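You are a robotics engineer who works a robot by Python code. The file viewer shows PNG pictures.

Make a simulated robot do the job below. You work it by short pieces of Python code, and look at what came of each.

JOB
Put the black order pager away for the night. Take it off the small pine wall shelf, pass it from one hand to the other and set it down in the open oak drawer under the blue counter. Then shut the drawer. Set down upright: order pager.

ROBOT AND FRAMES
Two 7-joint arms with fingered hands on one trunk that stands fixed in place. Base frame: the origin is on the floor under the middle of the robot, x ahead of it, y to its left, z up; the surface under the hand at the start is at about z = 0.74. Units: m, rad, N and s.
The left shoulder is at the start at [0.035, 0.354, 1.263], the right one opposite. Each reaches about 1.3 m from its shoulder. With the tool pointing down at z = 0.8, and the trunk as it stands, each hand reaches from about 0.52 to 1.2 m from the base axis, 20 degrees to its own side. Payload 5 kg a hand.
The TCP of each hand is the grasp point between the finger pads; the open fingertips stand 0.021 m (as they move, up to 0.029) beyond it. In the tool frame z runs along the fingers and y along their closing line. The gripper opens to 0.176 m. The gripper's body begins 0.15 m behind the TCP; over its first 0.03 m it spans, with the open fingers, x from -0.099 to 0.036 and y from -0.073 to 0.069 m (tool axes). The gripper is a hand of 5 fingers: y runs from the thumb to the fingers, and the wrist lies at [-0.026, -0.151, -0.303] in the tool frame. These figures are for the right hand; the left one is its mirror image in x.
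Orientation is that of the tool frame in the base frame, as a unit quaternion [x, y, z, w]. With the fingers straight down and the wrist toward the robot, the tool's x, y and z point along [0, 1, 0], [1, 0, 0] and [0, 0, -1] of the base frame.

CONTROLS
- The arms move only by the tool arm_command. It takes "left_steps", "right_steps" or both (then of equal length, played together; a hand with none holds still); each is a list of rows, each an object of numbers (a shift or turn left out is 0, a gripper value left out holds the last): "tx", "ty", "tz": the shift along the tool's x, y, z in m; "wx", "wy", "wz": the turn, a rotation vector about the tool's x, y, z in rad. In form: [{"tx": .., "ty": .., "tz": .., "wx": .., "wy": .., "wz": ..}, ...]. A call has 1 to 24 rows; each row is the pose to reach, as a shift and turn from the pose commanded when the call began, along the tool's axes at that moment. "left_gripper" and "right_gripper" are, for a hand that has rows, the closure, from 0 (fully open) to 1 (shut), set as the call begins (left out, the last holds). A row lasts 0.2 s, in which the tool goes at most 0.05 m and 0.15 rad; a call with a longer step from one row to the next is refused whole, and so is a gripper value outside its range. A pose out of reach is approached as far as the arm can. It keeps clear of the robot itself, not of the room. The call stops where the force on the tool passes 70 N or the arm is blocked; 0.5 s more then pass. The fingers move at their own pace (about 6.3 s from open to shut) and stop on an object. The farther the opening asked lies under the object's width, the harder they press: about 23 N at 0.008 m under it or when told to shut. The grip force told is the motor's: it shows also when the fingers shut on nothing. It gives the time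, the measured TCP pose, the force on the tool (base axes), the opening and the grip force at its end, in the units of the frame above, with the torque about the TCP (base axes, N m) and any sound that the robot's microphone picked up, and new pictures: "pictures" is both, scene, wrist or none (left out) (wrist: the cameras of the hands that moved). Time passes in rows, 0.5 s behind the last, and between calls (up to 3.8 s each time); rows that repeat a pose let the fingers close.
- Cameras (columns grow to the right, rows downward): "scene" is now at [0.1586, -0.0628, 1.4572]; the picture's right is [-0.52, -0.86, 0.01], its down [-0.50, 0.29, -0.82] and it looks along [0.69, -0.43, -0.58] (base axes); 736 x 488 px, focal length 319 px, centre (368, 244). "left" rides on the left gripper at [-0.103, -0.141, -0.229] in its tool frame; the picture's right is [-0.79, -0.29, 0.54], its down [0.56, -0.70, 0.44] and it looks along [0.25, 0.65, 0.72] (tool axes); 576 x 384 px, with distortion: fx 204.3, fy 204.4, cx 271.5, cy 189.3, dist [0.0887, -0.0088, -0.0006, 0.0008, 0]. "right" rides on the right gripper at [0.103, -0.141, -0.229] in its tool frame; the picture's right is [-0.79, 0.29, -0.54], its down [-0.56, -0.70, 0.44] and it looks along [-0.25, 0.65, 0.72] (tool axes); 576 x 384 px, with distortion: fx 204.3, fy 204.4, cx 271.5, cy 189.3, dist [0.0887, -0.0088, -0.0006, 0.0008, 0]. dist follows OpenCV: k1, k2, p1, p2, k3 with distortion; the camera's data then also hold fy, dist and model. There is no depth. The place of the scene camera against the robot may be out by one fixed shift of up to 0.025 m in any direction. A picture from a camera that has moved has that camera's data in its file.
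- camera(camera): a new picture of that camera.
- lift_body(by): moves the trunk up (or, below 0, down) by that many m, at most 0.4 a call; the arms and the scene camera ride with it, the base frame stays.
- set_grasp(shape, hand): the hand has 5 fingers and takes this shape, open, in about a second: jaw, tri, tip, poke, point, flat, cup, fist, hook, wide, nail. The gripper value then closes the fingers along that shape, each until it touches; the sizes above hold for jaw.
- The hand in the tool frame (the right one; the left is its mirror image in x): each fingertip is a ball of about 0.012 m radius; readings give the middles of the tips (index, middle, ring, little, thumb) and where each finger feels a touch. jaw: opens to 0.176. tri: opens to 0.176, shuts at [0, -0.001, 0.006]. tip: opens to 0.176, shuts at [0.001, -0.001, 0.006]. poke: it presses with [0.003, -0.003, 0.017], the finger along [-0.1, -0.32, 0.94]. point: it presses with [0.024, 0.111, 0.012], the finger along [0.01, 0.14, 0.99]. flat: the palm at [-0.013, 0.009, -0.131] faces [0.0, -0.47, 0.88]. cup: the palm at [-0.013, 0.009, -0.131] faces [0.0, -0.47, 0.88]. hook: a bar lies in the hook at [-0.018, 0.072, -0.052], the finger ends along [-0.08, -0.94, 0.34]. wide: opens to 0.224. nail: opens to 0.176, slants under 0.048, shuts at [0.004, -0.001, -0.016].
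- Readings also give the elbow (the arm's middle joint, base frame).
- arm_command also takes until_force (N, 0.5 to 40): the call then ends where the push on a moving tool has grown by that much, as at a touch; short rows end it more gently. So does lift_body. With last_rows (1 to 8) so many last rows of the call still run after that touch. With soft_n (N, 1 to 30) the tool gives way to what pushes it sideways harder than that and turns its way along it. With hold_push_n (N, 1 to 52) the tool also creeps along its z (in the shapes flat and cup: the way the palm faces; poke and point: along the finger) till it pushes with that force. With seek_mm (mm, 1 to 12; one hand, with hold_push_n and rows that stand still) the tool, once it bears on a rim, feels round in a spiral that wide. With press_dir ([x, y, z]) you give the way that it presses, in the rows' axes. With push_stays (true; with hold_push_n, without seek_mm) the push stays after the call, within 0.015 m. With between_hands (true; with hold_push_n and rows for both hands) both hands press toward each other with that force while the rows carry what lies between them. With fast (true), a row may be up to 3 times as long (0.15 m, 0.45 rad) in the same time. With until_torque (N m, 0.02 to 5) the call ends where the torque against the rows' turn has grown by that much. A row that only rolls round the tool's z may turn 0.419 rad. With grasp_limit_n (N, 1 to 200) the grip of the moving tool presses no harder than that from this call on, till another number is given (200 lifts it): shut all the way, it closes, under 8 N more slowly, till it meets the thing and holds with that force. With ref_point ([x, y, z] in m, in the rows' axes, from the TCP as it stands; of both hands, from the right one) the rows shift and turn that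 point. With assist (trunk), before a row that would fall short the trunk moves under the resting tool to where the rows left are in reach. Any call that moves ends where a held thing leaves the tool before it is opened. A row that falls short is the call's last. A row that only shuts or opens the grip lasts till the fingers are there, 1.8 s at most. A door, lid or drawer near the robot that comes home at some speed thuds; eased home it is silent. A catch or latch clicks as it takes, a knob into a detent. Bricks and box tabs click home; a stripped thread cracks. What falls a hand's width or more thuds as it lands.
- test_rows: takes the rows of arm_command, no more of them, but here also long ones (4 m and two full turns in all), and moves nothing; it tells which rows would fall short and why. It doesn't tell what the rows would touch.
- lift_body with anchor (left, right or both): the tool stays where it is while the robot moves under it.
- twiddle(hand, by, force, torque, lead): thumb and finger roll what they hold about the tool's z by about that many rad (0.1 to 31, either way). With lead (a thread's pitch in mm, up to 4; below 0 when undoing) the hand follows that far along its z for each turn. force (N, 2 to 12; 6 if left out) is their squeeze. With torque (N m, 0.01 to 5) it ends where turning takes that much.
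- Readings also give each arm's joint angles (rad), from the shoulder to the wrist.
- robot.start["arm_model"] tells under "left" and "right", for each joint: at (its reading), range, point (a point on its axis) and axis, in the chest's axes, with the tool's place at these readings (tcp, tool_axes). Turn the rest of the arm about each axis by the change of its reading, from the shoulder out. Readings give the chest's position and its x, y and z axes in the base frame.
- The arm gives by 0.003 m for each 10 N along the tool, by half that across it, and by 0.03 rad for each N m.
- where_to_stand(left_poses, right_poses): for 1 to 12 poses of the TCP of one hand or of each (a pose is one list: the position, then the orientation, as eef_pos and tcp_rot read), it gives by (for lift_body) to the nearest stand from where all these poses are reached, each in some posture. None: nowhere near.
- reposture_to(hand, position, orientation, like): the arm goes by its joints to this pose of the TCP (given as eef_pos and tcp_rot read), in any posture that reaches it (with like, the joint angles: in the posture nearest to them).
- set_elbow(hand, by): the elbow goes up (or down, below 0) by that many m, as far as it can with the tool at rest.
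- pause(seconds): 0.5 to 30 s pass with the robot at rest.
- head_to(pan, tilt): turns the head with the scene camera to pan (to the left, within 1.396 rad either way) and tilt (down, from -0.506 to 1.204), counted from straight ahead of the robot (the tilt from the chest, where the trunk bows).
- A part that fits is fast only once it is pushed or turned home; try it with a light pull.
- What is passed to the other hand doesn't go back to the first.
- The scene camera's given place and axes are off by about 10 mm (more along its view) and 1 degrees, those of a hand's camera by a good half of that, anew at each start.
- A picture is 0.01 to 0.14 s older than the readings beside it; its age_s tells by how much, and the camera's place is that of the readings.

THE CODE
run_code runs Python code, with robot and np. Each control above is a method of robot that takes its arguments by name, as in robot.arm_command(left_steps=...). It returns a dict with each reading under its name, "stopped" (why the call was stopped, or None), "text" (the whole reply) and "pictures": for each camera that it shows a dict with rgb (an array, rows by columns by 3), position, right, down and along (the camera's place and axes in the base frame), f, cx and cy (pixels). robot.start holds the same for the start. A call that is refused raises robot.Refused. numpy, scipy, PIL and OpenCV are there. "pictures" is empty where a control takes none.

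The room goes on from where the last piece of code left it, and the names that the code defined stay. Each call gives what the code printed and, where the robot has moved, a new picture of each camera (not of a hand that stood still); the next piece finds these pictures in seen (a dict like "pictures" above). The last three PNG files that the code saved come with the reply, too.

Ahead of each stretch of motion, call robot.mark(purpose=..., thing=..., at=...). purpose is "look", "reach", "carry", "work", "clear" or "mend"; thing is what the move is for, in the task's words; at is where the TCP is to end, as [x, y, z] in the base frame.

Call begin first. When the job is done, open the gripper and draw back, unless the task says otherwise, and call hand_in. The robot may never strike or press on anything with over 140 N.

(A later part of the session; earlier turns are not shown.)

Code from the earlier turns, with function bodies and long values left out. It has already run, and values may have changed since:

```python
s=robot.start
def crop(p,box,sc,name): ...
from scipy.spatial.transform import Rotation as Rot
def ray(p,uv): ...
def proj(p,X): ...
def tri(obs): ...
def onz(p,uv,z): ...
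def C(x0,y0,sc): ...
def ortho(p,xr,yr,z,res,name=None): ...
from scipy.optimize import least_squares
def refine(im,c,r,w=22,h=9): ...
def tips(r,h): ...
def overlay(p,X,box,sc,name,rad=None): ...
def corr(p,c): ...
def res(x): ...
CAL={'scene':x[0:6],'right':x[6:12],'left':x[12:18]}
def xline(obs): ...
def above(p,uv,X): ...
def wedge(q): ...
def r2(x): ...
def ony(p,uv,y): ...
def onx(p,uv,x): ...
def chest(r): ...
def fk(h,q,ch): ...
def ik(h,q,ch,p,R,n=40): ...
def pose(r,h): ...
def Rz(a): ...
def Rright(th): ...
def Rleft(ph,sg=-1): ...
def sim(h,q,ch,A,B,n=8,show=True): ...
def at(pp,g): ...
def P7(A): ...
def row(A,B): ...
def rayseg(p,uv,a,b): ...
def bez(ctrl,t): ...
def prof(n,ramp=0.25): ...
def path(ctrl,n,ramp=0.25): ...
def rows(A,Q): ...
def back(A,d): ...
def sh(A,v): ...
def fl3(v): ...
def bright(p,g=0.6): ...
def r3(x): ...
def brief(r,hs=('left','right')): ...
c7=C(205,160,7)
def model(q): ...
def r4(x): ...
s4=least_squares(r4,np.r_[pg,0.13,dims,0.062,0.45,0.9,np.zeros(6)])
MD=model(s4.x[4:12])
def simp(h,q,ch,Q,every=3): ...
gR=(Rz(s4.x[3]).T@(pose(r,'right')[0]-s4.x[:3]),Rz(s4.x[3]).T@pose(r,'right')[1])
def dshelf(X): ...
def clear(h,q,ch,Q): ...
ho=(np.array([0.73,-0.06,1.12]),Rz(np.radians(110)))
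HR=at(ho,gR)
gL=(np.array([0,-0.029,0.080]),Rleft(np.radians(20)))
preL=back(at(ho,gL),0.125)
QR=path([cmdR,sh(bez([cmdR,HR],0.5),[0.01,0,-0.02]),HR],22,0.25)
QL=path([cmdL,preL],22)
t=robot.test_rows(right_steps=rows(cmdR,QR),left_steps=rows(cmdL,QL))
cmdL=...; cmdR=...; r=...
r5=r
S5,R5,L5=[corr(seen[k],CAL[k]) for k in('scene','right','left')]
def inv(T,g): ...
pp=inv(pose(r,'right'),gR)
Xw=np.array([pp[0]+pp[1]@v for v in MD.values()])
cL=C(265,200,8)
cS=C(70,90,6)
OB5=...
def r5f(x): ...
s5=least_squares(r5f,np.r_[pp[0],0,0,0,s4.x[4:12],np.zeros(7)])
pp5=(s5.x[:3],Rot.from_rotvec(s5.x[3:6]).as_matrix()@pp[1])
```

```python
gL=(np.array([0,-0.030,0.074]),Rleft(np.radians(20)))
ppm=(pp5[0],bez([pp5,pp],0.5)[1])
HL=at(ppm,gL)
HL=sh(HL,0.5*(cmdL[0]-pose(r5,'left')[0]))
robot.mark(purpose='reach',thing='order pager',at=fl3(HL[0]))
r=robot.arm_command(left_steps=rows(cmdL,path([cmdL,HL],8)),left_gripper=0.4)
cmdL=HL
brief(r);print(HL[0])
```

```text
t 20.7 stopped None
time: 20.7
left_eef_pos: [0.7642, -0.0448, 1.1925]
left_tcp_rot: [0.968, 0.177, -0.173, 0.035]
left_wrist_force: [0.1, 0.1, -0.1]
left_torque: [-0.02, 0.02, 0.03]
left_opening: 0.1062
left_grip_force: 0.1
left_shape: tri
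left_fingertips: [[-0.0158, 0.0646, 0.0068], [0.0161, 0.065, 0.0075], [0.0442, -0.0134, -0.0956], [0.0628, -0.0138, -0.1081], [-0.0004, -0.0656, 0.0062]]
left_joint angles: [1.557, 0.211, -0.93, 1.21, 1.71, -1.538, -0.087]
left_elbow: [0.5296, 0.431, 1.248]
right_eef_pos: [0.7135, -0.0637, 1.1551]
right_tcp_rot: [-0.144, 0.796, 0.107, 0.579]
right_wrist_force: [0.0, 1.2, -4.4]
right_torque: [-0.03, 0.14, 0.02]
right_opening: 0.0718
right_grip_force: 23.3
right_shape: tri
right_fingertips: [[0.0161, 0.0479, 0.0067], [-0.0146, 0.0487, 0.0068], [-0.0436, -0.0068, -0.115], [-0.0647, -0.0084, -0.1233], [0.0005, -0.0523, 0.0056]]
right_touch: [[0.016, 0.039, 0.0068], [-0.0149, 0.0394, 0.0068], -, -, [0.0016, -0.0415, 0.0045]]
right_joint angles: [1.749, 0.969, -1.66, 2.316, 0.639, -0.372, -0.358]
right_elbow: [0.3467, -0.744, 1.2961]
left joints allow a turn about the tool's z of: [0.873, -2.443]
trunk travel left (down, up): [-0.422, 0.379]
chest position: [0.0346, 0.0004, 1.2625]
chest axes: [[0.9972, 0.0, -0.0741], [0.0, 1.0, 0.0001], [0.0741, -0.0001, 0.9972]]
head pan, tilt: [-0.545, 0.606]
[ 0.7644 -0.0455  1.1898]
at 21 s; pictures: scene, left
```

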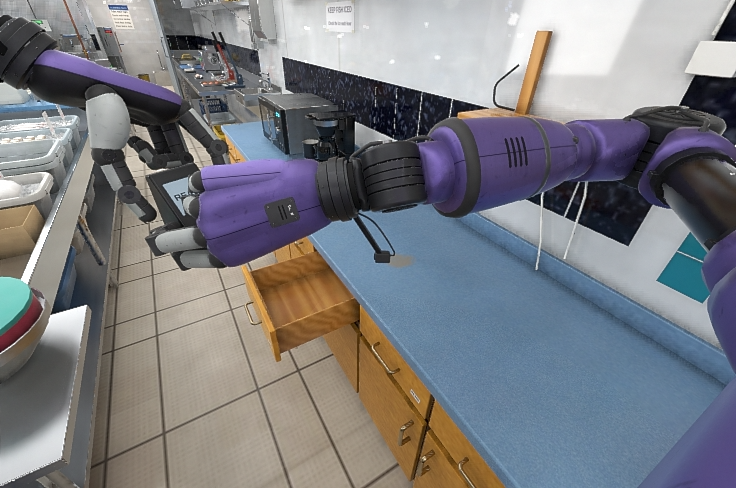

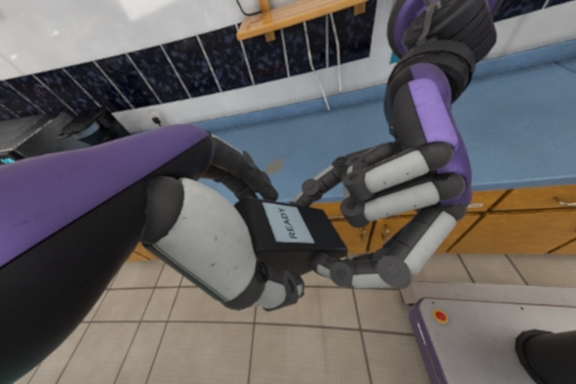

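```python
r6=r;S6,L6=[corr(seen[k],CAL[k]) for k in('scene','left')]
MD=model(s5.x[6:14]);MD['br']=MD['br']+[0,0,s5.x[20]];MD['bl']=MD['bl']+[0,0,s5.x[20]]
Xw=np.array([pp5[0]+pp5[1]@v for v in MD.values()])
overlay(bright(L6),np.vstack([Xw,tips(r,'left')]),(225,170,365,320),7,'a.png')
overlay(bright(S6),np.vstack([Xw+s5.x[14:17],tips(r,'left')]),(100,130,240,280),7,'b.png')
print((tips(r,'left')-pp5[0])@pp5[1])
print((pose(r,'left')[0]-pose(r,'right')[0])@pose(r,'right')[1])
```

```text
[[-0.0647 -0.0111  0.0748]
 [-0.0654 -0.041   0.0637]
 [ 0.012  -0.1023  0.1521]
 [ 0.0121 -0.1239  0.1578]
 [ 0.0654 -0.0275  0.0706]]
[-0.0522 -0.0001  0.04  ]
at 21 s; pictures: a.png, b.png
```

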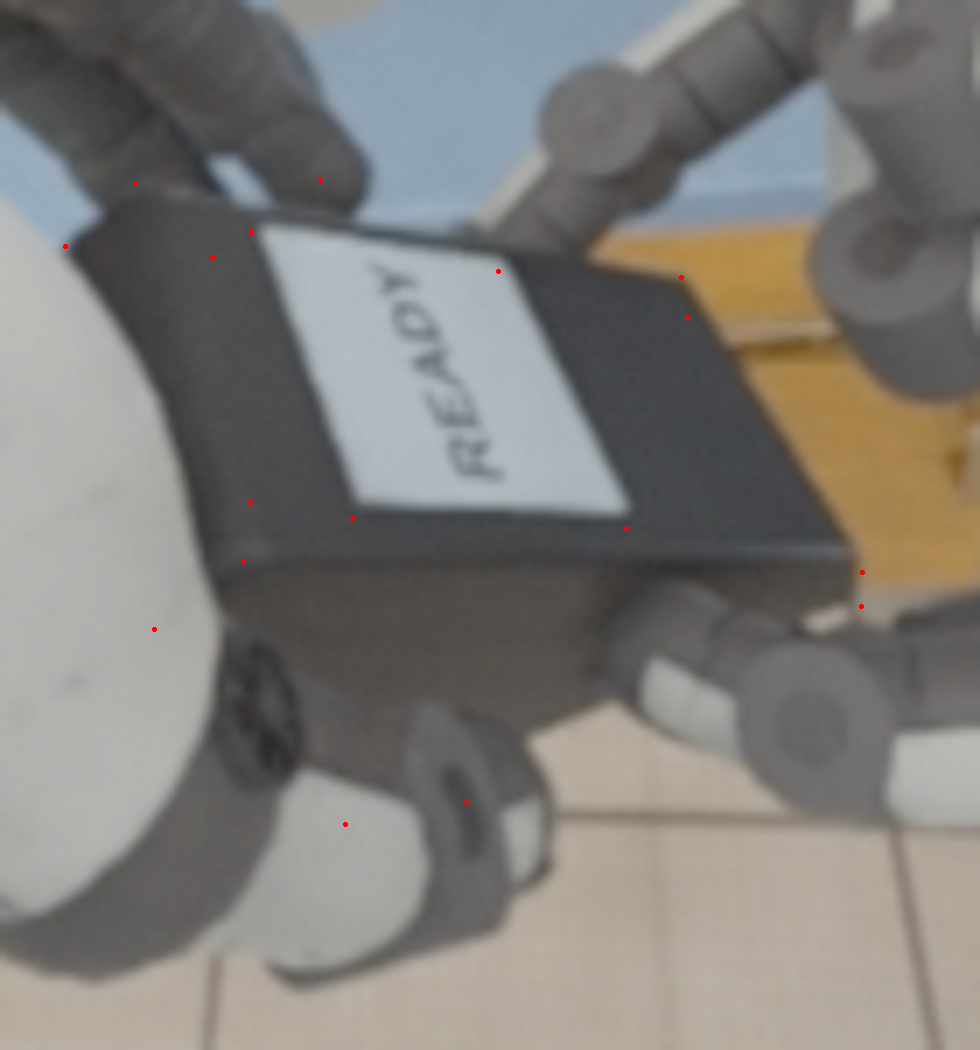

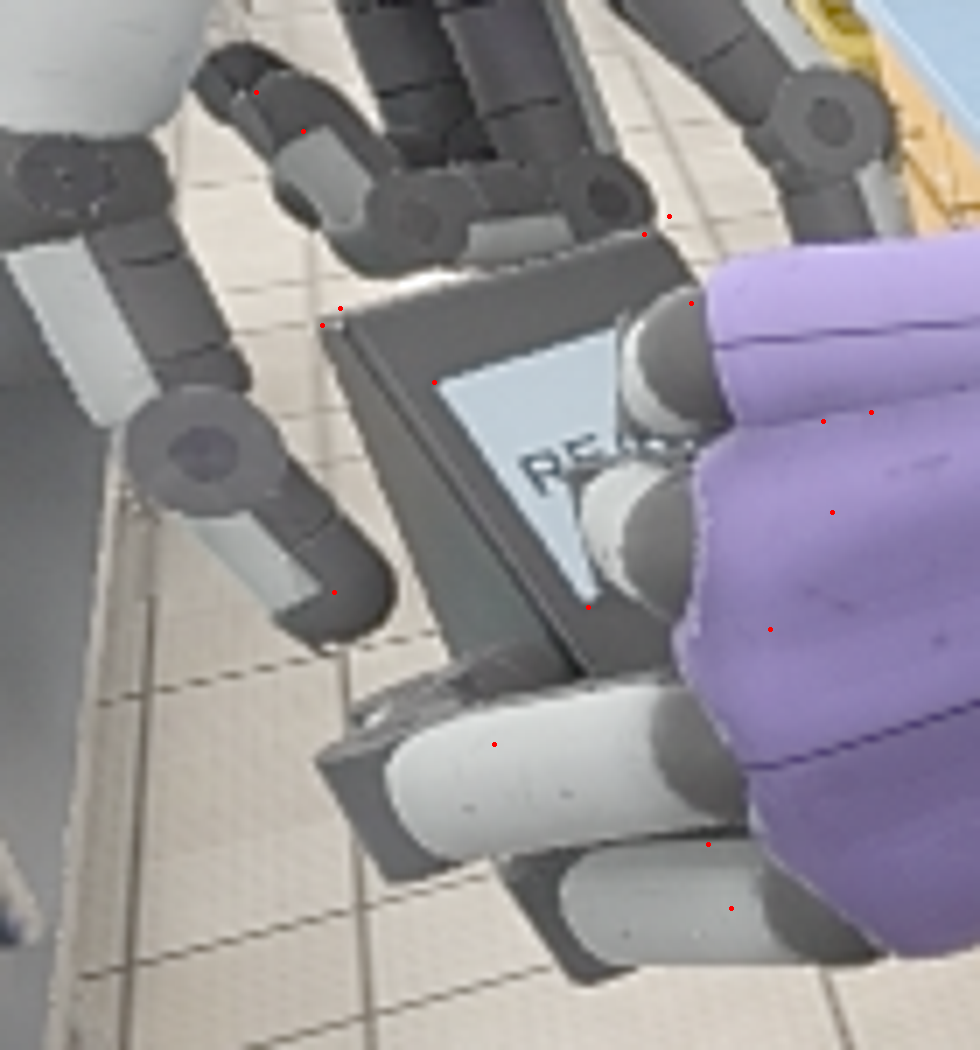

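```python
B=sh(cmdL,cmdL[1]@[0,0.0015,0.003])
r=robot.arm_command(left_steps=[row(cmdL,B)]*8,left_gripper=1.0)
cmdL=B
brief(r)
```

```text
t 22.7 stopped None
time: 22.7
left_eef_pos: [0.7641, -0.0478, 1.189]
left_tcp_rot: [0.968, 0.177, -0.173, 0.035]
left_wrist_force: [-0.3, -0.5, -0.6]
left_mean force: [0.04, -0.53, 0.13]
left_torque: [0.01, 0.0, 0.01]
left_opening: 0.0735
left_grip_force: 22.8
left_shape: tri
left_fingertips: [[-0.0149, 0.048, 0.0077], [0.0157, 0.0481, 0.0069], [0.0426, -0.0118, -0.1075], [0.0631, -0.012, -0.1176], [0.0001, -0.0526, 0.0052]]
left_touch: [[-0.0156, 0.0374, 0.007], [0.0157, 0.038, 0.0077], -, -, [0.0001, -0.042, 0.0056]]
left_joint angles: [1.553, 0.209, -0.93, 1.211, 1.709, -1.536, -0.087]
left_elbow: [0.5318, 0.4286, 1.246]
right_eef_pos: [0.7135, -0.0634, 1.155]
right_tcp_rot: [-0.144, 0.795, 0.107, 0.579]
right_wrist_force: [0.0, 0.8, -2.8]
right_mean force: [-0.27, 0.5, -3.14]
right_torque: [-0.06, 0.09, 0.06]
right_opening: 0.0717
right_grip_force: 23.4
right_shape: tri
right_fingertips: [[0.0161, 0.0479, 0.0067], [-0.0146, 0.0487, 0.0068], [-0.0436, -0.0068, -0.115], [-0.0647, -0.0084, -0.1233], [-0.0003, -0.0519, 0.0047]]
right_touch: [[0.0152, 0.0386, 0.0063], [-0.0152, 0.0383, 0.0069], -, -, [-0.0005, -0.0409, 0.0054]]
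right_joint angles: [1.749, 0.969, -1.66, 2.316, 0.637, -0.37, -0.36]
right_elbow: [0.3467, -0.744, 1.2961]
left joints allow a turn about the tool's z of: [0.873, -2.443]
trunk travel left (down, up): [-0.422, 0.379]
chest position: [0.0347, 0.0005, 1.2624]
chest axes: [[0.9972, 0.0, -0.0742], [0.0, 1.0, 0.0001], [0.0742, 0.0, 0.9972]]
head pan, tilt: [-0.545, 0.606]
at 23 s; pictures: scene, left
```

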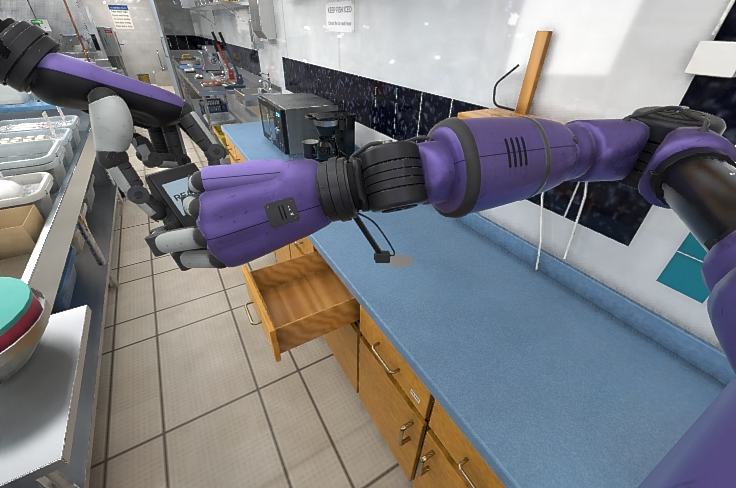

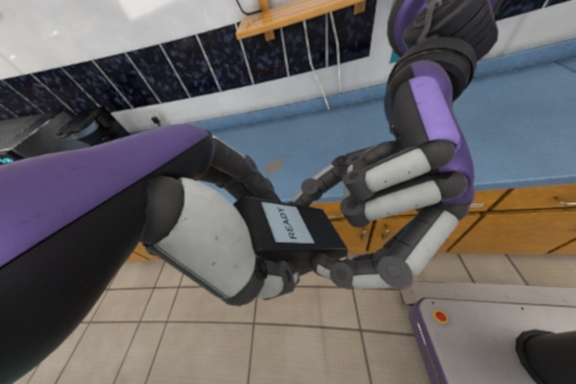

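```python
r7=r
import re
def trunk_need(B,h='left',A=None):
    A=A or (cmdL if h=='left' else cmdR)
    t=robot.test_rows(**{h+'_steps':[row(A,B)]})['text'].split('\n')[0]
    m=re.search(r'trunk moved by (-?[\d.]+)',t);k=re.search(r'short by ([\d.]+)',t)
    return 'ok' if 'every row' in t else (m.group(1) if m else None,k.group(1) if k else t)
Rw=Rot.from_euler('y',-0.9).as_matrix()@pose(s,'left')[1];wl=np.array([0.026,-0.151,-0.303])
for z in (1.05,0.9):
    print(z,[(x,trunk_need((np.array([x,0.354,z])-Rw@wl,Rw))) for x in (0.95,0.98,1.0,1.02,1.04,1.07,1.1,1.15,1.2)])
for yaw in (170,180,190):
    print(yaw,trunk_need(at((np.array([1.0,-0.30,0.564]),Rz(np.radians(yaw))),gL)))
```

```text
1.05 [(0.95, 'ok'), (0.98, ('-0.05', '0.008')), (1.0, ('-0.1', '0.03')), (1.02, ('-0.15', '0.057')), (1.04, ('-0.25', '0.089')), (1.07, ('-0.4', '0.131')), (1.1, (None, '0.173')), (1.15, (None, '0.256')), (1.2, (None, '0.343'))]
0.9 [(0.95, ('-0.05', '0.023')), (0.98, ('-0.1', '0.056')), (1.0, ('-0.15', '0.081')), (1.02, ('-0.2', '0.108')), (1.04, ('-0.25', '0.147')), (1.07, ('-0.35', '0.176')), (1.1, (None, '0.217')), (1.15, (None, '0.292')), (1.2, (None, '0.372'))]
170 ('-0.2', '0.108')
180 ('-0.2', '0.075')
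190 ('-0.3', '0.06')
at 23 s; pictures: scene
```

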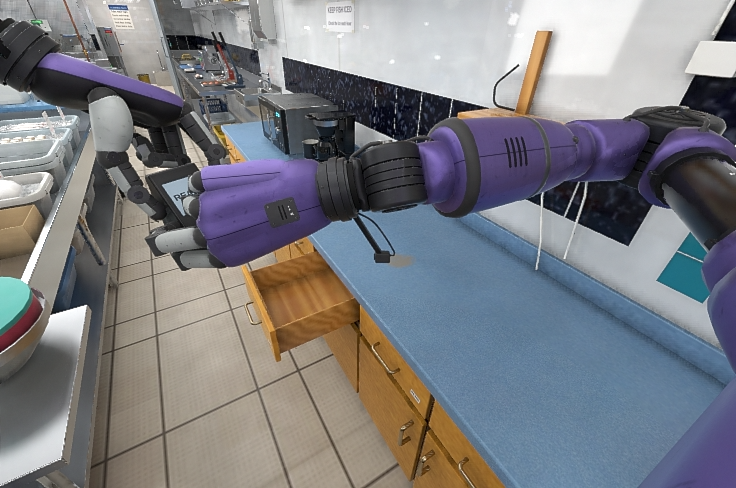

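```python
B=back(cmdR,0.075)
robot.mark(purpose='clear',thing='order pager',at=fl3(B[0]))
rw=rows(cmdR,[cmdR]*4+path([cmdR,B],6,0.4))
t=robot.test_rows(right_steps=rw);print(t['text'])
if 'every row is in reach' in t['text']:
    r=robot.arm_command(right_steps=rw,right_gripper=0.3)
    cmdR=B
    brief(r)
    c=robot.camera(camera='left');L8=corr(c['pictures']['left'],CAL['left'])
    crop(bright(L8),(225,170,365,320),7,'a.png')
```

```text
every row is in reach
right fingertips at the last pose, as now bent (base frame): [[0.633, -0.044, 1.161], [0.641, -0.04, 1.19], [0.56, -0.13, 1.255], [0.56, -0.132, 1.277], [0.67, -0.137, 1.176]]
t 26.1 stopped None
time: 26.1
left_eef_pos: [0.7651, -0.0466, 1.1877]
left_tcp_rot: [0.968, 0.177, -0.173, 0.035]
left_wrist_force: [-0.9, -0.2, -0.7]
left_torque: [0.02, -0.03, 0.01]
left_opening: 0.0726
left_grip_force: 22.7
left_shape: tri
left_fingertips: [[-0.0162, 0.0469, 0.0064], [0.0151, 0.0465, 0.007], [0.0449, -0.0086, -0.1141], [0.0651, -0.0099, -0.1227], [0.0001, -0.0526, 0.0052]]
left_touch: [[-0.0158, 0.0384, 0.0066], [0.0151, 0.0379, 0.0078], -, -, [-0.0008, -0.042, 0.005]]
left_joint angles: [1.552, 0.211, -0.932, 1.213, 1.707, -1.534, -0.087]
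left_elbow: [0.5313, 0.4315, 1.2455]
right_eef_pos: [0.6483, -0.0885, 1.1798]
right_tcp_rot: [-0.144, 0.794, 0.107, 0.581]
right_wrist_force: [-0.9, 0.0, -0.9]
right_torque: [0.04, -0.01, 0.03]
right_opening: 0.1241
right_grip_force: 0.1
right_shape: tri
right_fingertips: [[0.0147, 0.0744, 0.0072], [-0.0153, 0.0736, 0.0079], [-0.0429, -0.0122, -0.0975], [-0.0637, -0.014, -0.1084], [0.0, -0.0757, 0.0046]]
right_joint angles: [1.787, 1.075, -1.634, 2.473, 0.668, -0.428, -0.339]
right_elbow: [0.3012, -0.7773, 1.2983]
right joints allow a turn about the tool's z of: [0.698, -2.967]
trunk travel left (down, up): [-0.422, 0.379]
chest position: [0.0348, 0.0005, 1.2624]
chest axes: [[0.9972, 0.0, -0.0743], [0.0, 1.0, 0.0], [0.0743, 0.0, 0.9972]]
head pan, tilt: [-0.545, 0.606]
at 26 s; pictures: scene, right, a.png
```

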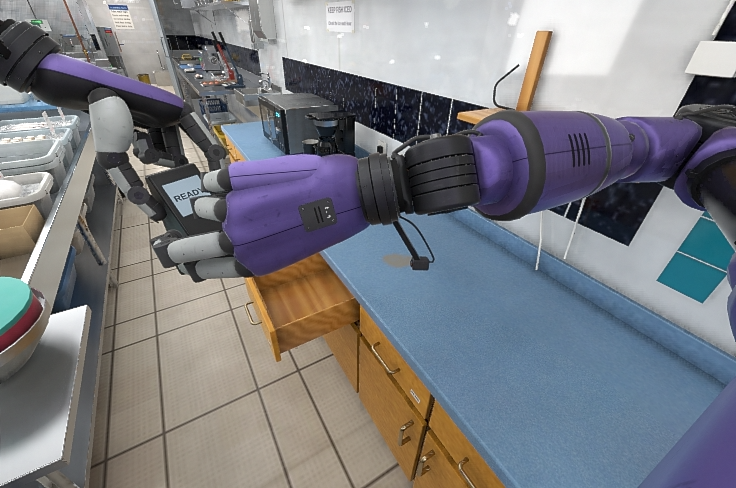

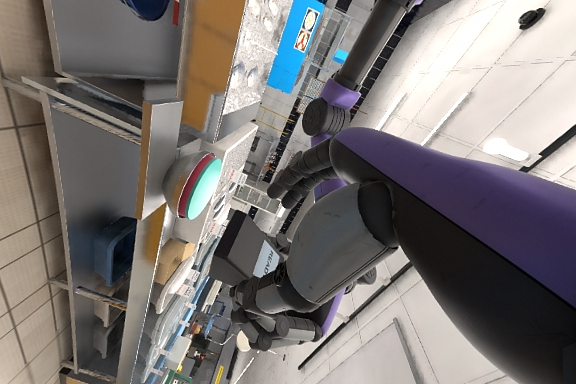

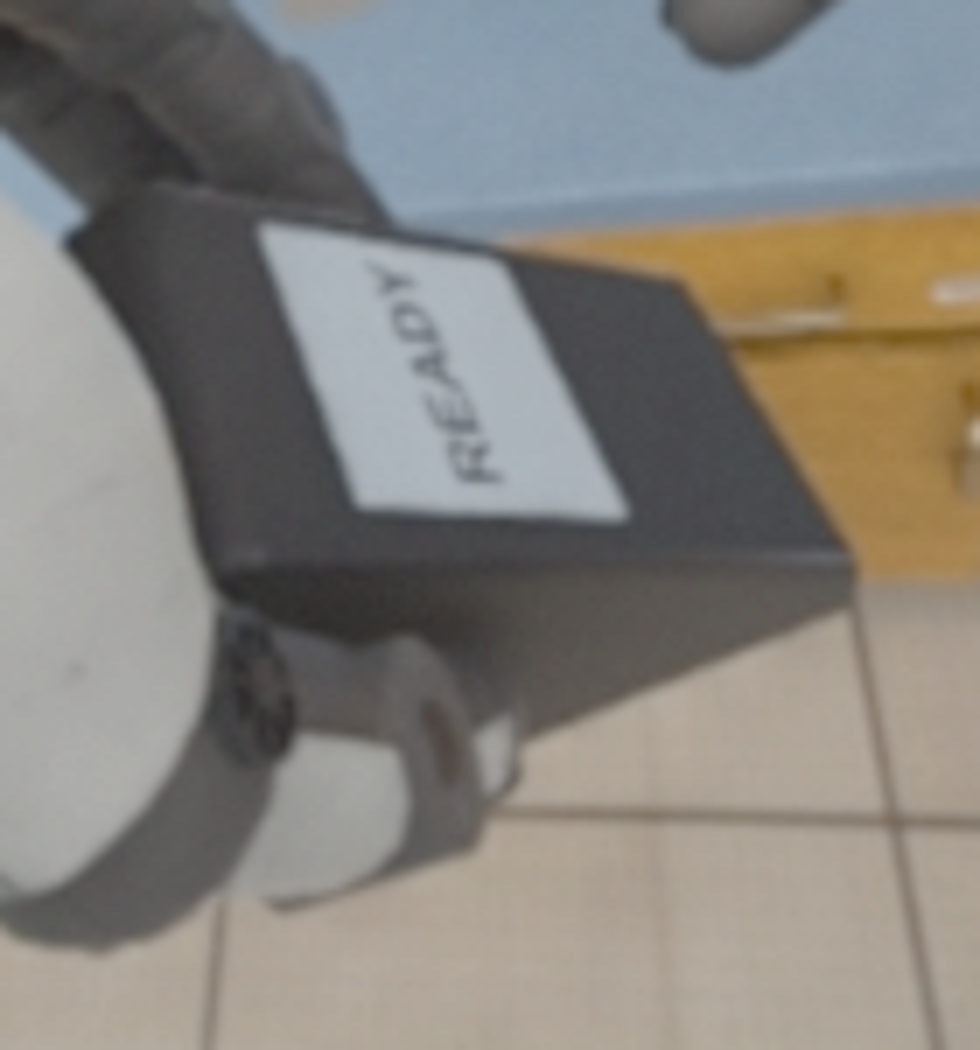

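```python
r8=r
gL2=(np.array([0,-0.030,0.071]),gL[1])
pl=(np.array([0.995,-0.332,0.564]),Rz(np.radians(180)))
PL=at(pl,gL2);overL=sh(PL,[0,0,0.46])
restR=at((np.array([0.80,-0.61,1.14]),Rz(np.radians(60))),gR)
n=18
QL=path([cmdL,sh(bez([cmdL,overL],0.45),[0.02,0.06,0]),overL],n,0.3)
QR=path([cmdR,sh(bez([cmdR,restR],0.5),[0.02,0,0]),restR],n,0.25)
simp('left',r['left_joint angles'],chest(r),QL);simp('right',r['right_joint angles'],chest(r),QR)
print(clear('right',r['right_joint angles'],chest(r),QR))
ft=np.array(r['right_fingertips'])
for a,b in zip([cmdL]+QL[:7],[cmdR]+QR[:7]):
    P=inv(a,gL2);X=((b[0]+ft@b[1].T)-P[0])@P[1];print(X[0].round(3),X[1].round(3))
print(robot.test_rows(left_steps=rows(cmdL,QL),right_steps=rows(cmdR,QR))['text'])
print(trunk_need(PL))
```

```text
2 [ 0.788 -0.059  1.179] [ 1.55  0.2  -0.95  1.2   1.66 -1.49 -0.  ] e 0.0 elbow [0.532 0.426 1.245] wrist [0.816 0.135 1.465]
5 [ 0.839 -0.095  1.16 ] [ 1.56  0.17 -1.01  1.16  1.52 -1.36  0.2 ] e 0.0 elbow [0.534 0.408 1.247] wrist [0.82  0.104 1.447]
8 [ 0.89  -0.145  1.141] [ 1.58  0.09 -1.08  1.1   1.36 -1.25  0.46] e 0.0 elbow [0.537 0.37  1.255] wrist [0.82  0.047 1.427]
11 [ 0.937 -0.206  1.121] [ 1.62 -0.04 -1.16  0.96  1.19 -1.18  0.73] e 0.0 elbow [0.534 0.303 1.27 ] wrist [ 0.819 -0.034  1.408]
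14 [ 0.978 -0.272  1.103] [ 1.67 -0.25 -1.22  0.66  1.06 -1.13  0.93] e 0.0001 elbow [0.511 0.199 1.292] wrist [ 0.822 -0.129  1.39 ]
17 [ 0.995 -0.302  1.095] [ 1.71 -0.42 -1.23  0.37  1.04 -1.07  0.94] e 0.0 elbow [0.476 0.121 1.31 ] wrist [ 0.825 -0.174  1.382]
2 [ 0.666 -0.139  1.176] [ 1.82  1.16 -1.66  2.48  0.72 -0.44 -0.35] e 0.0 elbow [ 0.267 -0.796  1.304] wrist [ 0.418 -0.359  1.306]
5 [ 0.698 -0.239  1.175] [ 1.84  1.31 -1.67  2.47  0.73 -0.47 -0.38] e 0.0 elbow [ 0.199 -0.826  1.292] wrist [ 0.415 -0.418  1.306]
8 [ 0.727 -0.343  1.175] [ 1.84  1.43 -1.68  2.44  0.73 -0.51 -0.39] e 0.0 elbow [ 0.142 -0.842  1.281] wrist [ 0.418 -0.472  1.305]
11 [ 0.754 -0.448  1.174] [ 1.84  1.51 -1.68  2.38  0.7  -0.54 -0.38] e 0.0 elbow [ 0.101 -0.85   1.272] wrist [ 0.426 -0.524  1.304]
14 [ 0.777 -0.551  1.173] [ 1.84  1.57 -1.68  2.3   0.66 -0.59 -0.35] e 0.0 elbow [ 0.076 -0.853  1.266] wrist [ 0.441 -0.572  1.304]
17 [ 0.787 -0.602  1.173] [ 1.84  1.58 -1.68  2.25  0.64 -0.61 -0.33] e 0.0 elbow [ 0.069 -0.853  1.265] wrist [ 0.451 -0.595  1.303]
(array([ 1.8407,  1.5792, -1.6805,  2.2508,  0.6352, -0.6115, -0.3313]), np.float64(0.0), np.float64(0.134), array([ 0.069, -0.853,  1.265]), array([ 0.451, -0.595,  1.303]))
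[0.076 0.089 0.044] [0.075 0.079 0.072]
[0.074 0.09  0.044] [0.072 0.08  0.073]
[0.067 0.092 0.047] [0.065 0.083 0.075]
[0.057 0.098 0.051] [0.054 0.088 0.08 ]
[0.049 0.106 0.056] [0.044 0.097 0.085]
[0.044 0.116 0.063] [0.038 0.107 0.091]
[0.043 0.127 0.069] [0.036 0.119 0.097]
[0.045 0.138 0.075] [0.037 0.131 0.104]
left hand would fall short: row 17, 18 (row 17: joint 2 at its end (1 is at the shoulder); short by 0.005 m and 0.017 rad; no clear posture reaches the last pose from here; it does with the tool turned by [-0.367, -0.349, 0.122] rad about the base axes; with assist the robot looks for a place from which the rows are in reach)
left fingertips at the last pose, as now bent (base frame): [[1.042, -0.319, 1.096], [1.042, -0.29, 1.086], [0.986, -0.221, 1.189], [0.984, -0.199, 1.191], [0.942, -0.304, 1.093]]
right fingertips at the last pose, as now bent (base frame): [[0.825, -0.539, 1.159], [0.833, -0.543, 1.188], [0.712, -0.574, 1.246], [0.707, -0.573, 1.269], [0.753, -0.67, 1.173]]
('-0.2', '0.093')
at 26 s; pictures: scene
```

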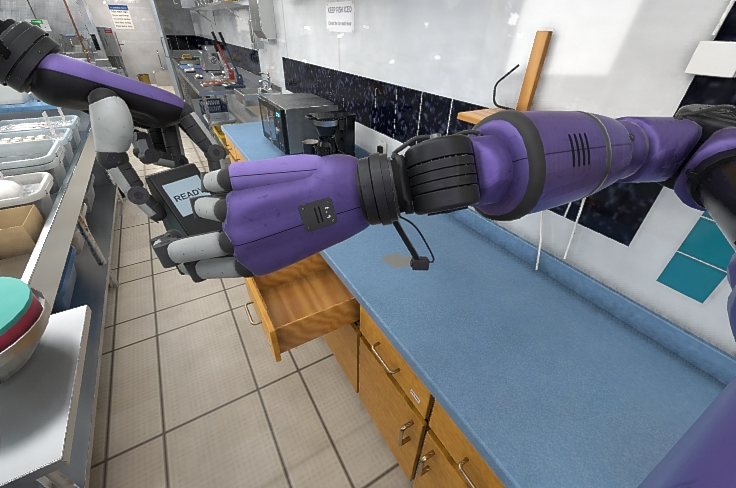

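```python
overL=sh(PL,[-0.03,0.04,0.47])
QL=path([cmdL,sh(bez([cmdL,overL],0.45),[0.02,0.05,0]),overL],n,0.3)
t=robot.test_rows(left_steps=rows(cmdL,QL),right_steps=rows(cmdR,QR))['text'];print(t)
if 'every row is in reach' in t:
    robot.mark(purpose='carry',thing='order pager',at=fl3(PL[0]))
    r=robot.arm_command(left_steps=rows(cmdL,QL),right_steps=rows(cmdR,QR),right_gripper=0.0)
    cmdL,cmdR=overL,restR
    brief(r);print(cmdL[0])
```

```text
every row is in reach
left fingertips at the last pose, as now bent (base frame): [[1.012, -0.279, 1.106], [1.012, -0.25, 1.096], [0.956, -0.181, 1.199], [0.954, -0.159, 1.201], [0.912, -0.263, 1.103]]
right fingertips at the last pose, as now bent (base frame): [[0.825, -0.539, 1.159], [0.833, -0.543, 1.188], [0.712, -0.574, 1.246], [0.707, -0.573, 1.269], [0.753, -0.67, 1.173]]
t 30.9 stopped None
time: 30.9
left_eef_pos: [0.965, -0.2635, 1.1061]
left_tcp_rot: [0.698, 0.695, -0.121, 0.124]
left_wrist_force: [1.1, 0.7, 0.5]
left_torque: [0.04, 0.01, -0.03]
left_opening: 0.0721
left_grip_force: 23.1
left_shape: tri
left_fingertips: [[-0.0156, 0.0477, 0.007], [0.0149, 0.0463, 0.0064], [0.0449, -0.0086, -0.1141], [0.0651, -0.0099, -0.1227], [0.0001, -0.0526, 0.0052]]
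left_touch: [[-0.0161, 0.0383, 0.0075], [0.0155, 0.038, 0.0065], -, -, [0.0009, -0.0421, 0.0046]]
left_joint angles: [1.752, -0.176, -1.468, 0.817, 1.173, -1.101, 1.19]
left_elbow: [0.5172, 0.2325, 1.3259]
right_eef_pos: [0.7878, -0.5997, 1.172]
right_tcp_rot: [0.209, 0.779, -0.149, 0.572]
right_wrist_force: [-0.5, -0.6, 0.2]
right_torque: [-0.01, -0.02, 0.0]
right_opening: 0.1708
right_grip_force: 0.1
right_shape: tri
right_fingertips: [[0.0148, 0.1002, 0.0058], [-0.0148, 0.1002, 0.0063], [-0.0429, -0.0122, -0.0975], [-0.0626, -0.0146, -0.1086], [-0.0002, -0.1021, 0.0042]]
right_joint angles: [1.766, 1.574, -1.63, 2.255, 0.555, -0.6, -0.269]
right_elbow: [0.0697, -0.8528, 1.2681]
left joints allow a turn about the tool's z of: [1.047, -0.349]
right joints allow a turn about the tool's z of: [5.061, -3.491]
trunk travel left (down, up): [-0.422, 0.379]
chest position: [0.0342, -0.0004, 1.2643]
chest axes: [[0.9973, 0.0, -0.0738], [0.0, 1.0, 0.0003], [0.0738, -0.0003, 0.9973]]
head pan, tilt: [-0.545, 0.606]
[ 0.965 -0.262  1.105]
at 31 s; pictures: scene, right, left
```

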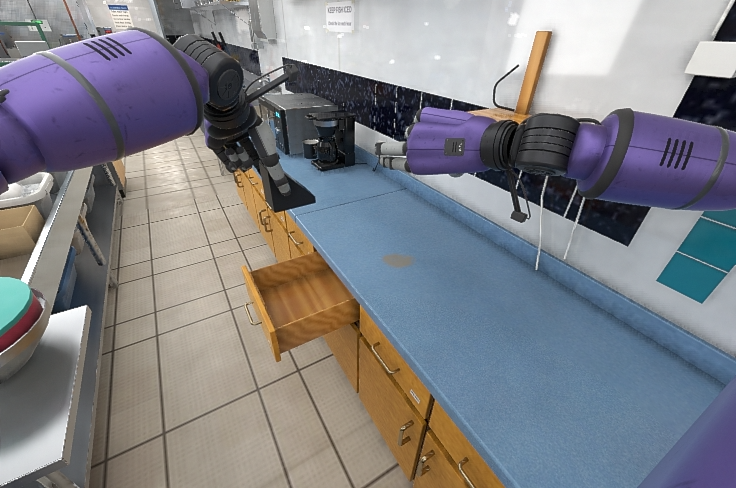

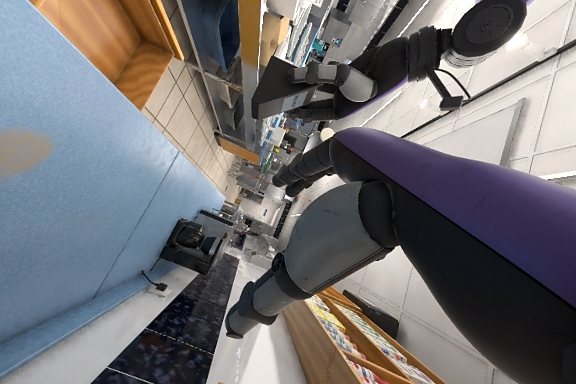

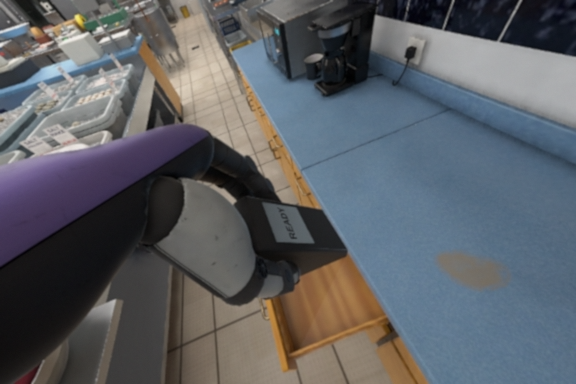

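```python
r9=r;S9,R9,L9=[corr(seen[k],CAL[k]) for k in('scene','right','left')]
P=inv(pose(r,'left'),gL2);Xw=np.array([P[0]+P[1]@v for v in MD.values()])
overlay(bright(S9),np.vstack([Xw,tips(r,'left')]),(200,110,330,225),8,'a.png')
overlay(bright(R9),np.vstack([Xw,tips(r,'left')]),(235,40,385,140),8,'b.png')
ortho(L5,(-0.6,1.2),(-1.2,0.0),0.744,0.002,'c.png')
```

```text
at 31 s; pictures: a.png, b.png, c.png
```

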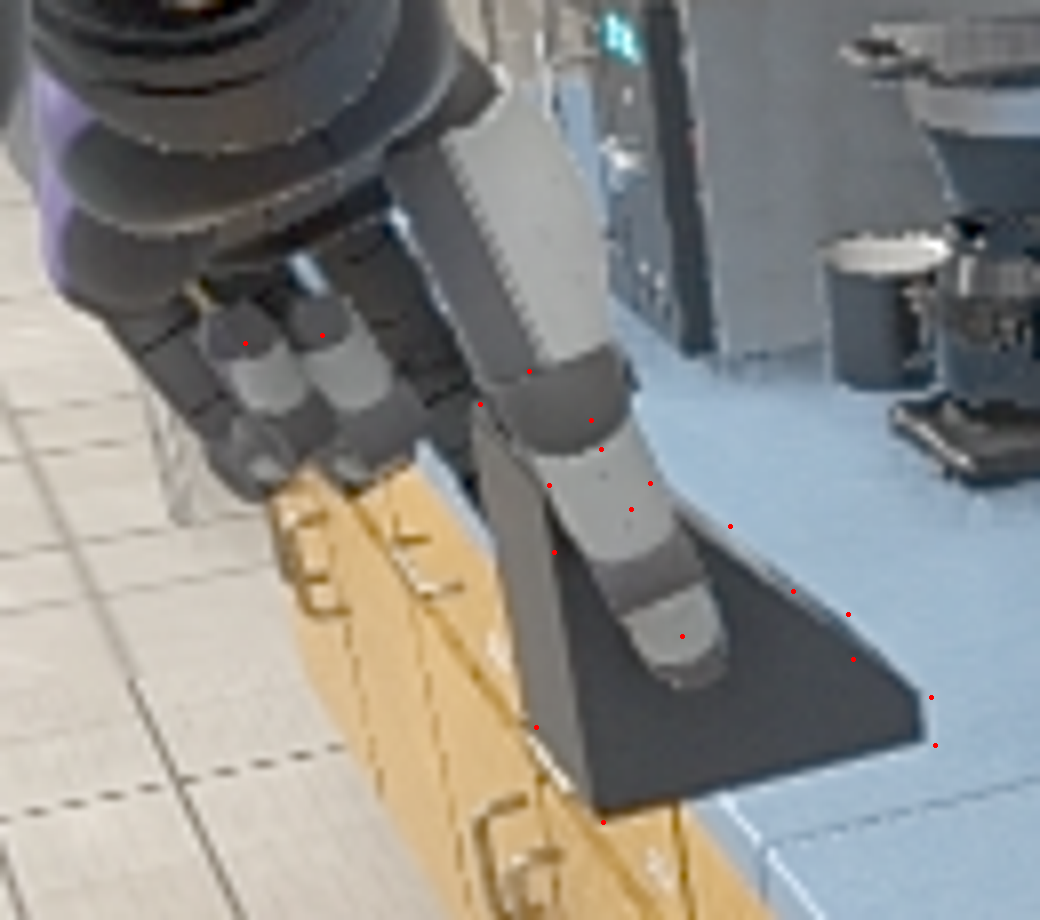

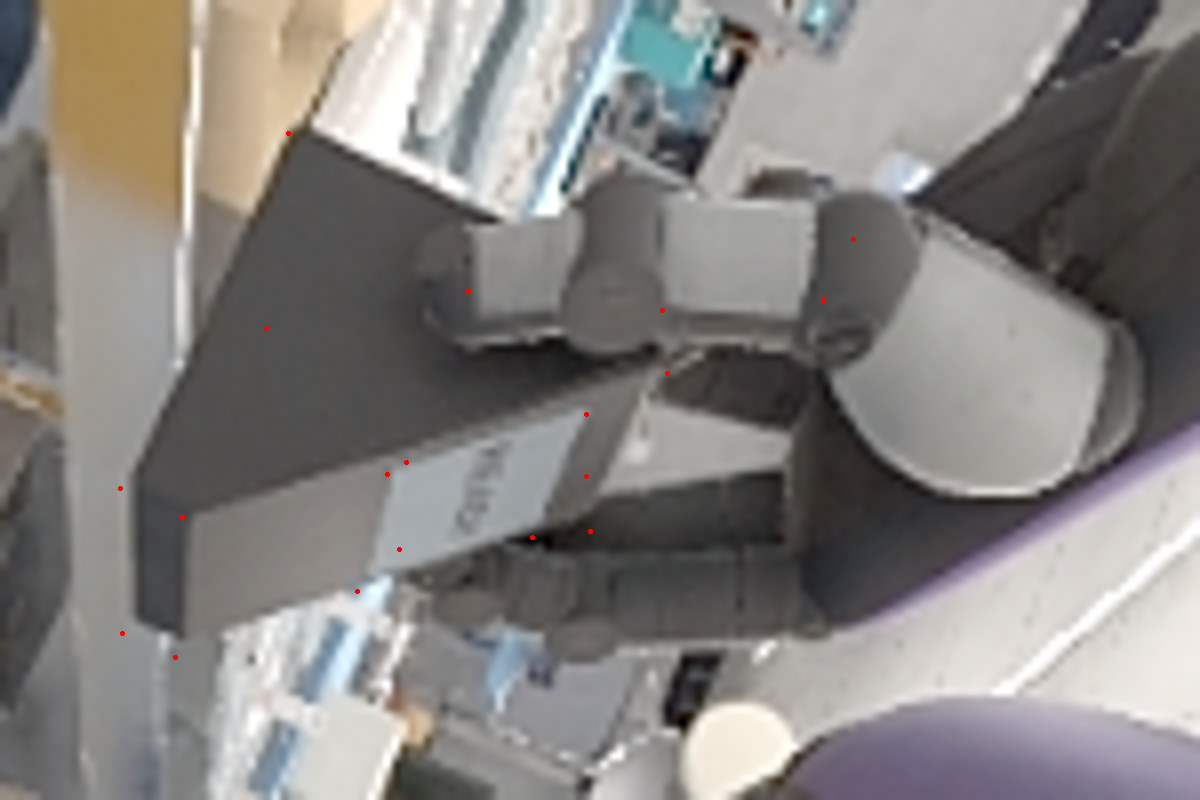

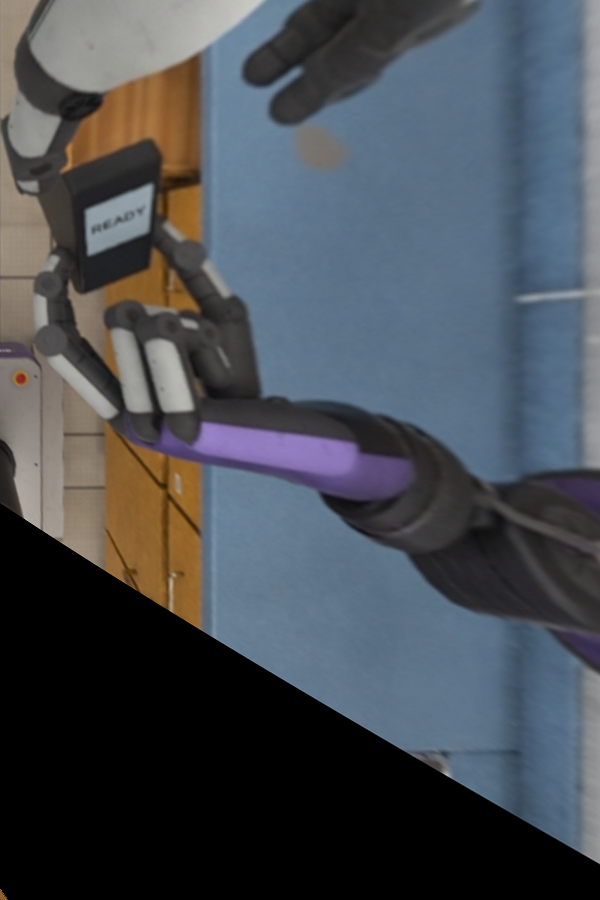

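```python
robot.mark(purpose='carry',thing='order pager',at=fl3(PL[0]))
r=robot.lift_body(by=-0.27)
brief(r)
```

```text
t 34.9 stopped None
time: 34.9
left_eef_pos: [0.9642, -0.2611, 0.8357]
left_tcp_rot: [0.696, 0.697, -0.121, 0.123]
left_wrist_force: [1.1, -0.4, -0.7]
left_torque: [0.05, -0.01, -0.03]
left_opening: 0.0721
left_grip_force: 22.6
left_shape: tri
left_fingertips: [[-0.0156, 0.0477, 0.007], [0.0163, 0.0485, 0.0067], [0.0449, -0.0086, -0.1141], [0.0651, -0.0099, -0.1227], [0.0001, -0.0526, 0.0052]]
left_touch: [[-0.0158, 0.0382, 0.0068], [0.0169, 0.0385, 0.0069], -, -, [0.0016, -0.0416, 0.0052]]
left_joint angles: [1.635, -0.258, -0.822, 1.04, 0.501, -1.468, 1.054]
left_elbow: [0.5597, 0.2011, 0.9126]
right_eef_pos: [0.7872, -0.6009, 0.9051]
right_tcp_rot: [0.208, 0.783, -0.149, 0.567]
right_wrist_force: [0.3, 0.5, -0.9]
right_torque: [-0.03, -0.05, -0.05]
right_opening: 0.1708
right_grip_force: 0.0
right_shape: tri
right_fingertips: [[0.0148, 0.1002, 0.0058], [-0.0148, 0.1002, 0.0063], [-0.0429, -0.0122, -0.0975], [-0.0626, -0.0146, -0.1086], [-0.0002, -0.1021, 0.0042]]
right_joint angles: [1.187, 1.712, -0.845, 2.351, 0.541, -0.557, -0.171]
right_elbow: [0.0713, -0.8522, 1.036]
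trunk travel left (down, up): [-0.152, 0.649]
chest position: [0.0848, -0.0003, 0.9922]
chest axes: [[0.9565, 0.0, -0.2916], [0.0, 1.0, 0.0003], [0.2916, -0.0003, 0.9565]]
head pan, tilt: [-0.545, 0.606]
at 35 s; pictures: scene, right, left
```

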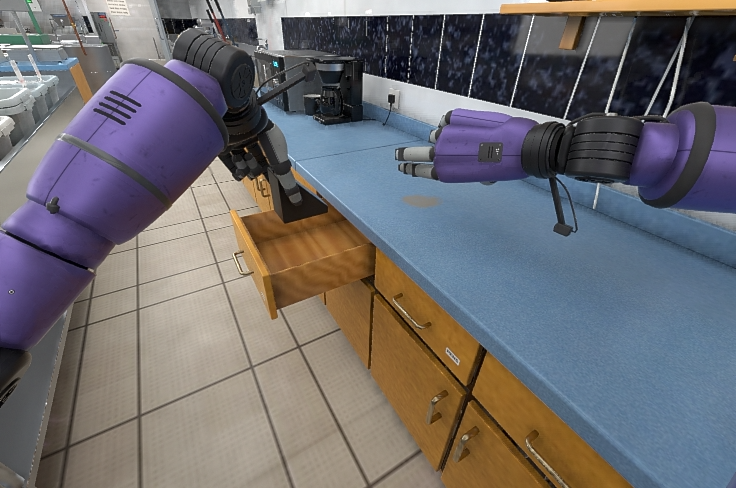

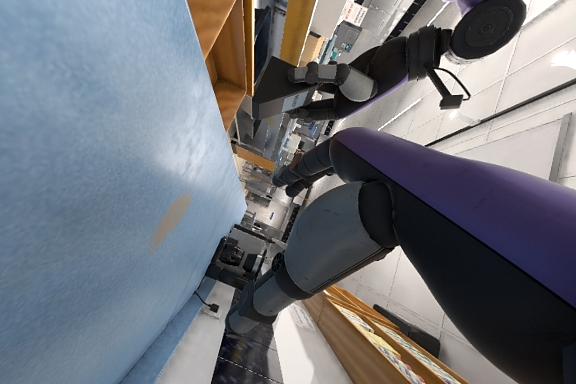

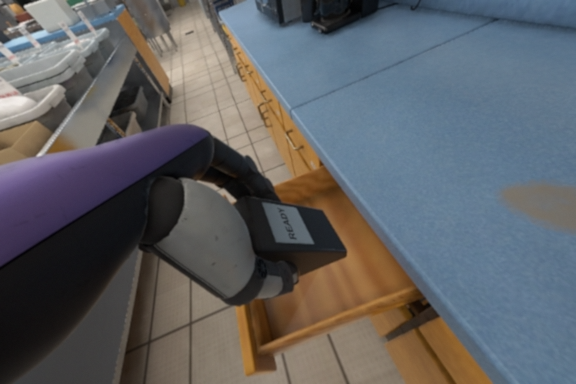

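```python
r10=r;S10,R10,L10=[corr(seen[k],CAL[k]) for k in('scene','right','left')]
D=np.array([[0.85,-0.144,0.6875],[1.216,-0.143,0.6875],[0.852,-0.145,0.5406],[0.872,-0.165,0.668],[1.194,-0.167,0.667],[0.87,-0.4366,0.67],[1.186,-0.35,0.564],[1.186,-0.45,0.564],[0.982,-0.112,0.615],[1.08,-0.112,0.615],[1.388,-0.428,0.744],[0.9,-0.428,0.744]])
F=np.array([pl[0]+pl[1]@MD[k] for k in('FL','FR','BL','BR')])
overlay(bright(S10,0.8),np.vstack([D,F]),(215,150,395,330),6,'a.png')
overlay(bright(L10,0.8),np.vstack([D,F]),(220,90,460,384),4,'b.png')
cmdL=pose(r,'left');cmdR=pose(r,'right')
above=sh(PL,[0,0,0.02])
QL=path([cmdL,sh(PL,[0,0,0.13]),above],10,0.35)
simp('left',r['left_joint angles'],chest(r),QL+[PL])
print(robot.test_rows(left_steps=rows(cmdL,QL+[sh(PL,[0,0,-0.015])]))['text'])
```

```text
2 [ 0.978 -0.279  0.797] [ 1.61 -0.29 -0.84  0.96  0.49 -1.4   1.05] e 0.0 elbow [0.55  0.186 0.903] wrist [ 0.807 -0.152  1.085]
5 [ 0.992 -0.297  0.725] [ 1.56 -0.32 -0.87  0.86  0.46 -1.28  1.04] e 0.0 elbow [0.538 0.171 0.879] wrist [ 0.822 -0.169  1.012]
8 [ 0.995 -0.302  0.661] [ 1.5  -0.32 -0.91  0.83  0.43 -1.2   1.05] e 0.0 elbow [0.529 0.168 0.851] wrist [ 0.825 -0.174  0.948]
10 [ 0.995 -0.302  0.635] [ 1.47 -0.32 -0.92  0.82  0.42 -1.17  1.05] e 0.0 elbow [0.526 0.168 0.839] wrist [ 0.825 -0.174  0.922]
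every row is in reach
left fingertips at the last pose, as now bent (base frame): [[1.044, -0.32, 0.62], [1.044, -0.291, 0.61], [0.988, -0.223, 0.714], [0.986, -0.2, 0.715], [0.943, -0.305, 0.617]]
at 35 s; pictures: scene, a.png, b.png
```

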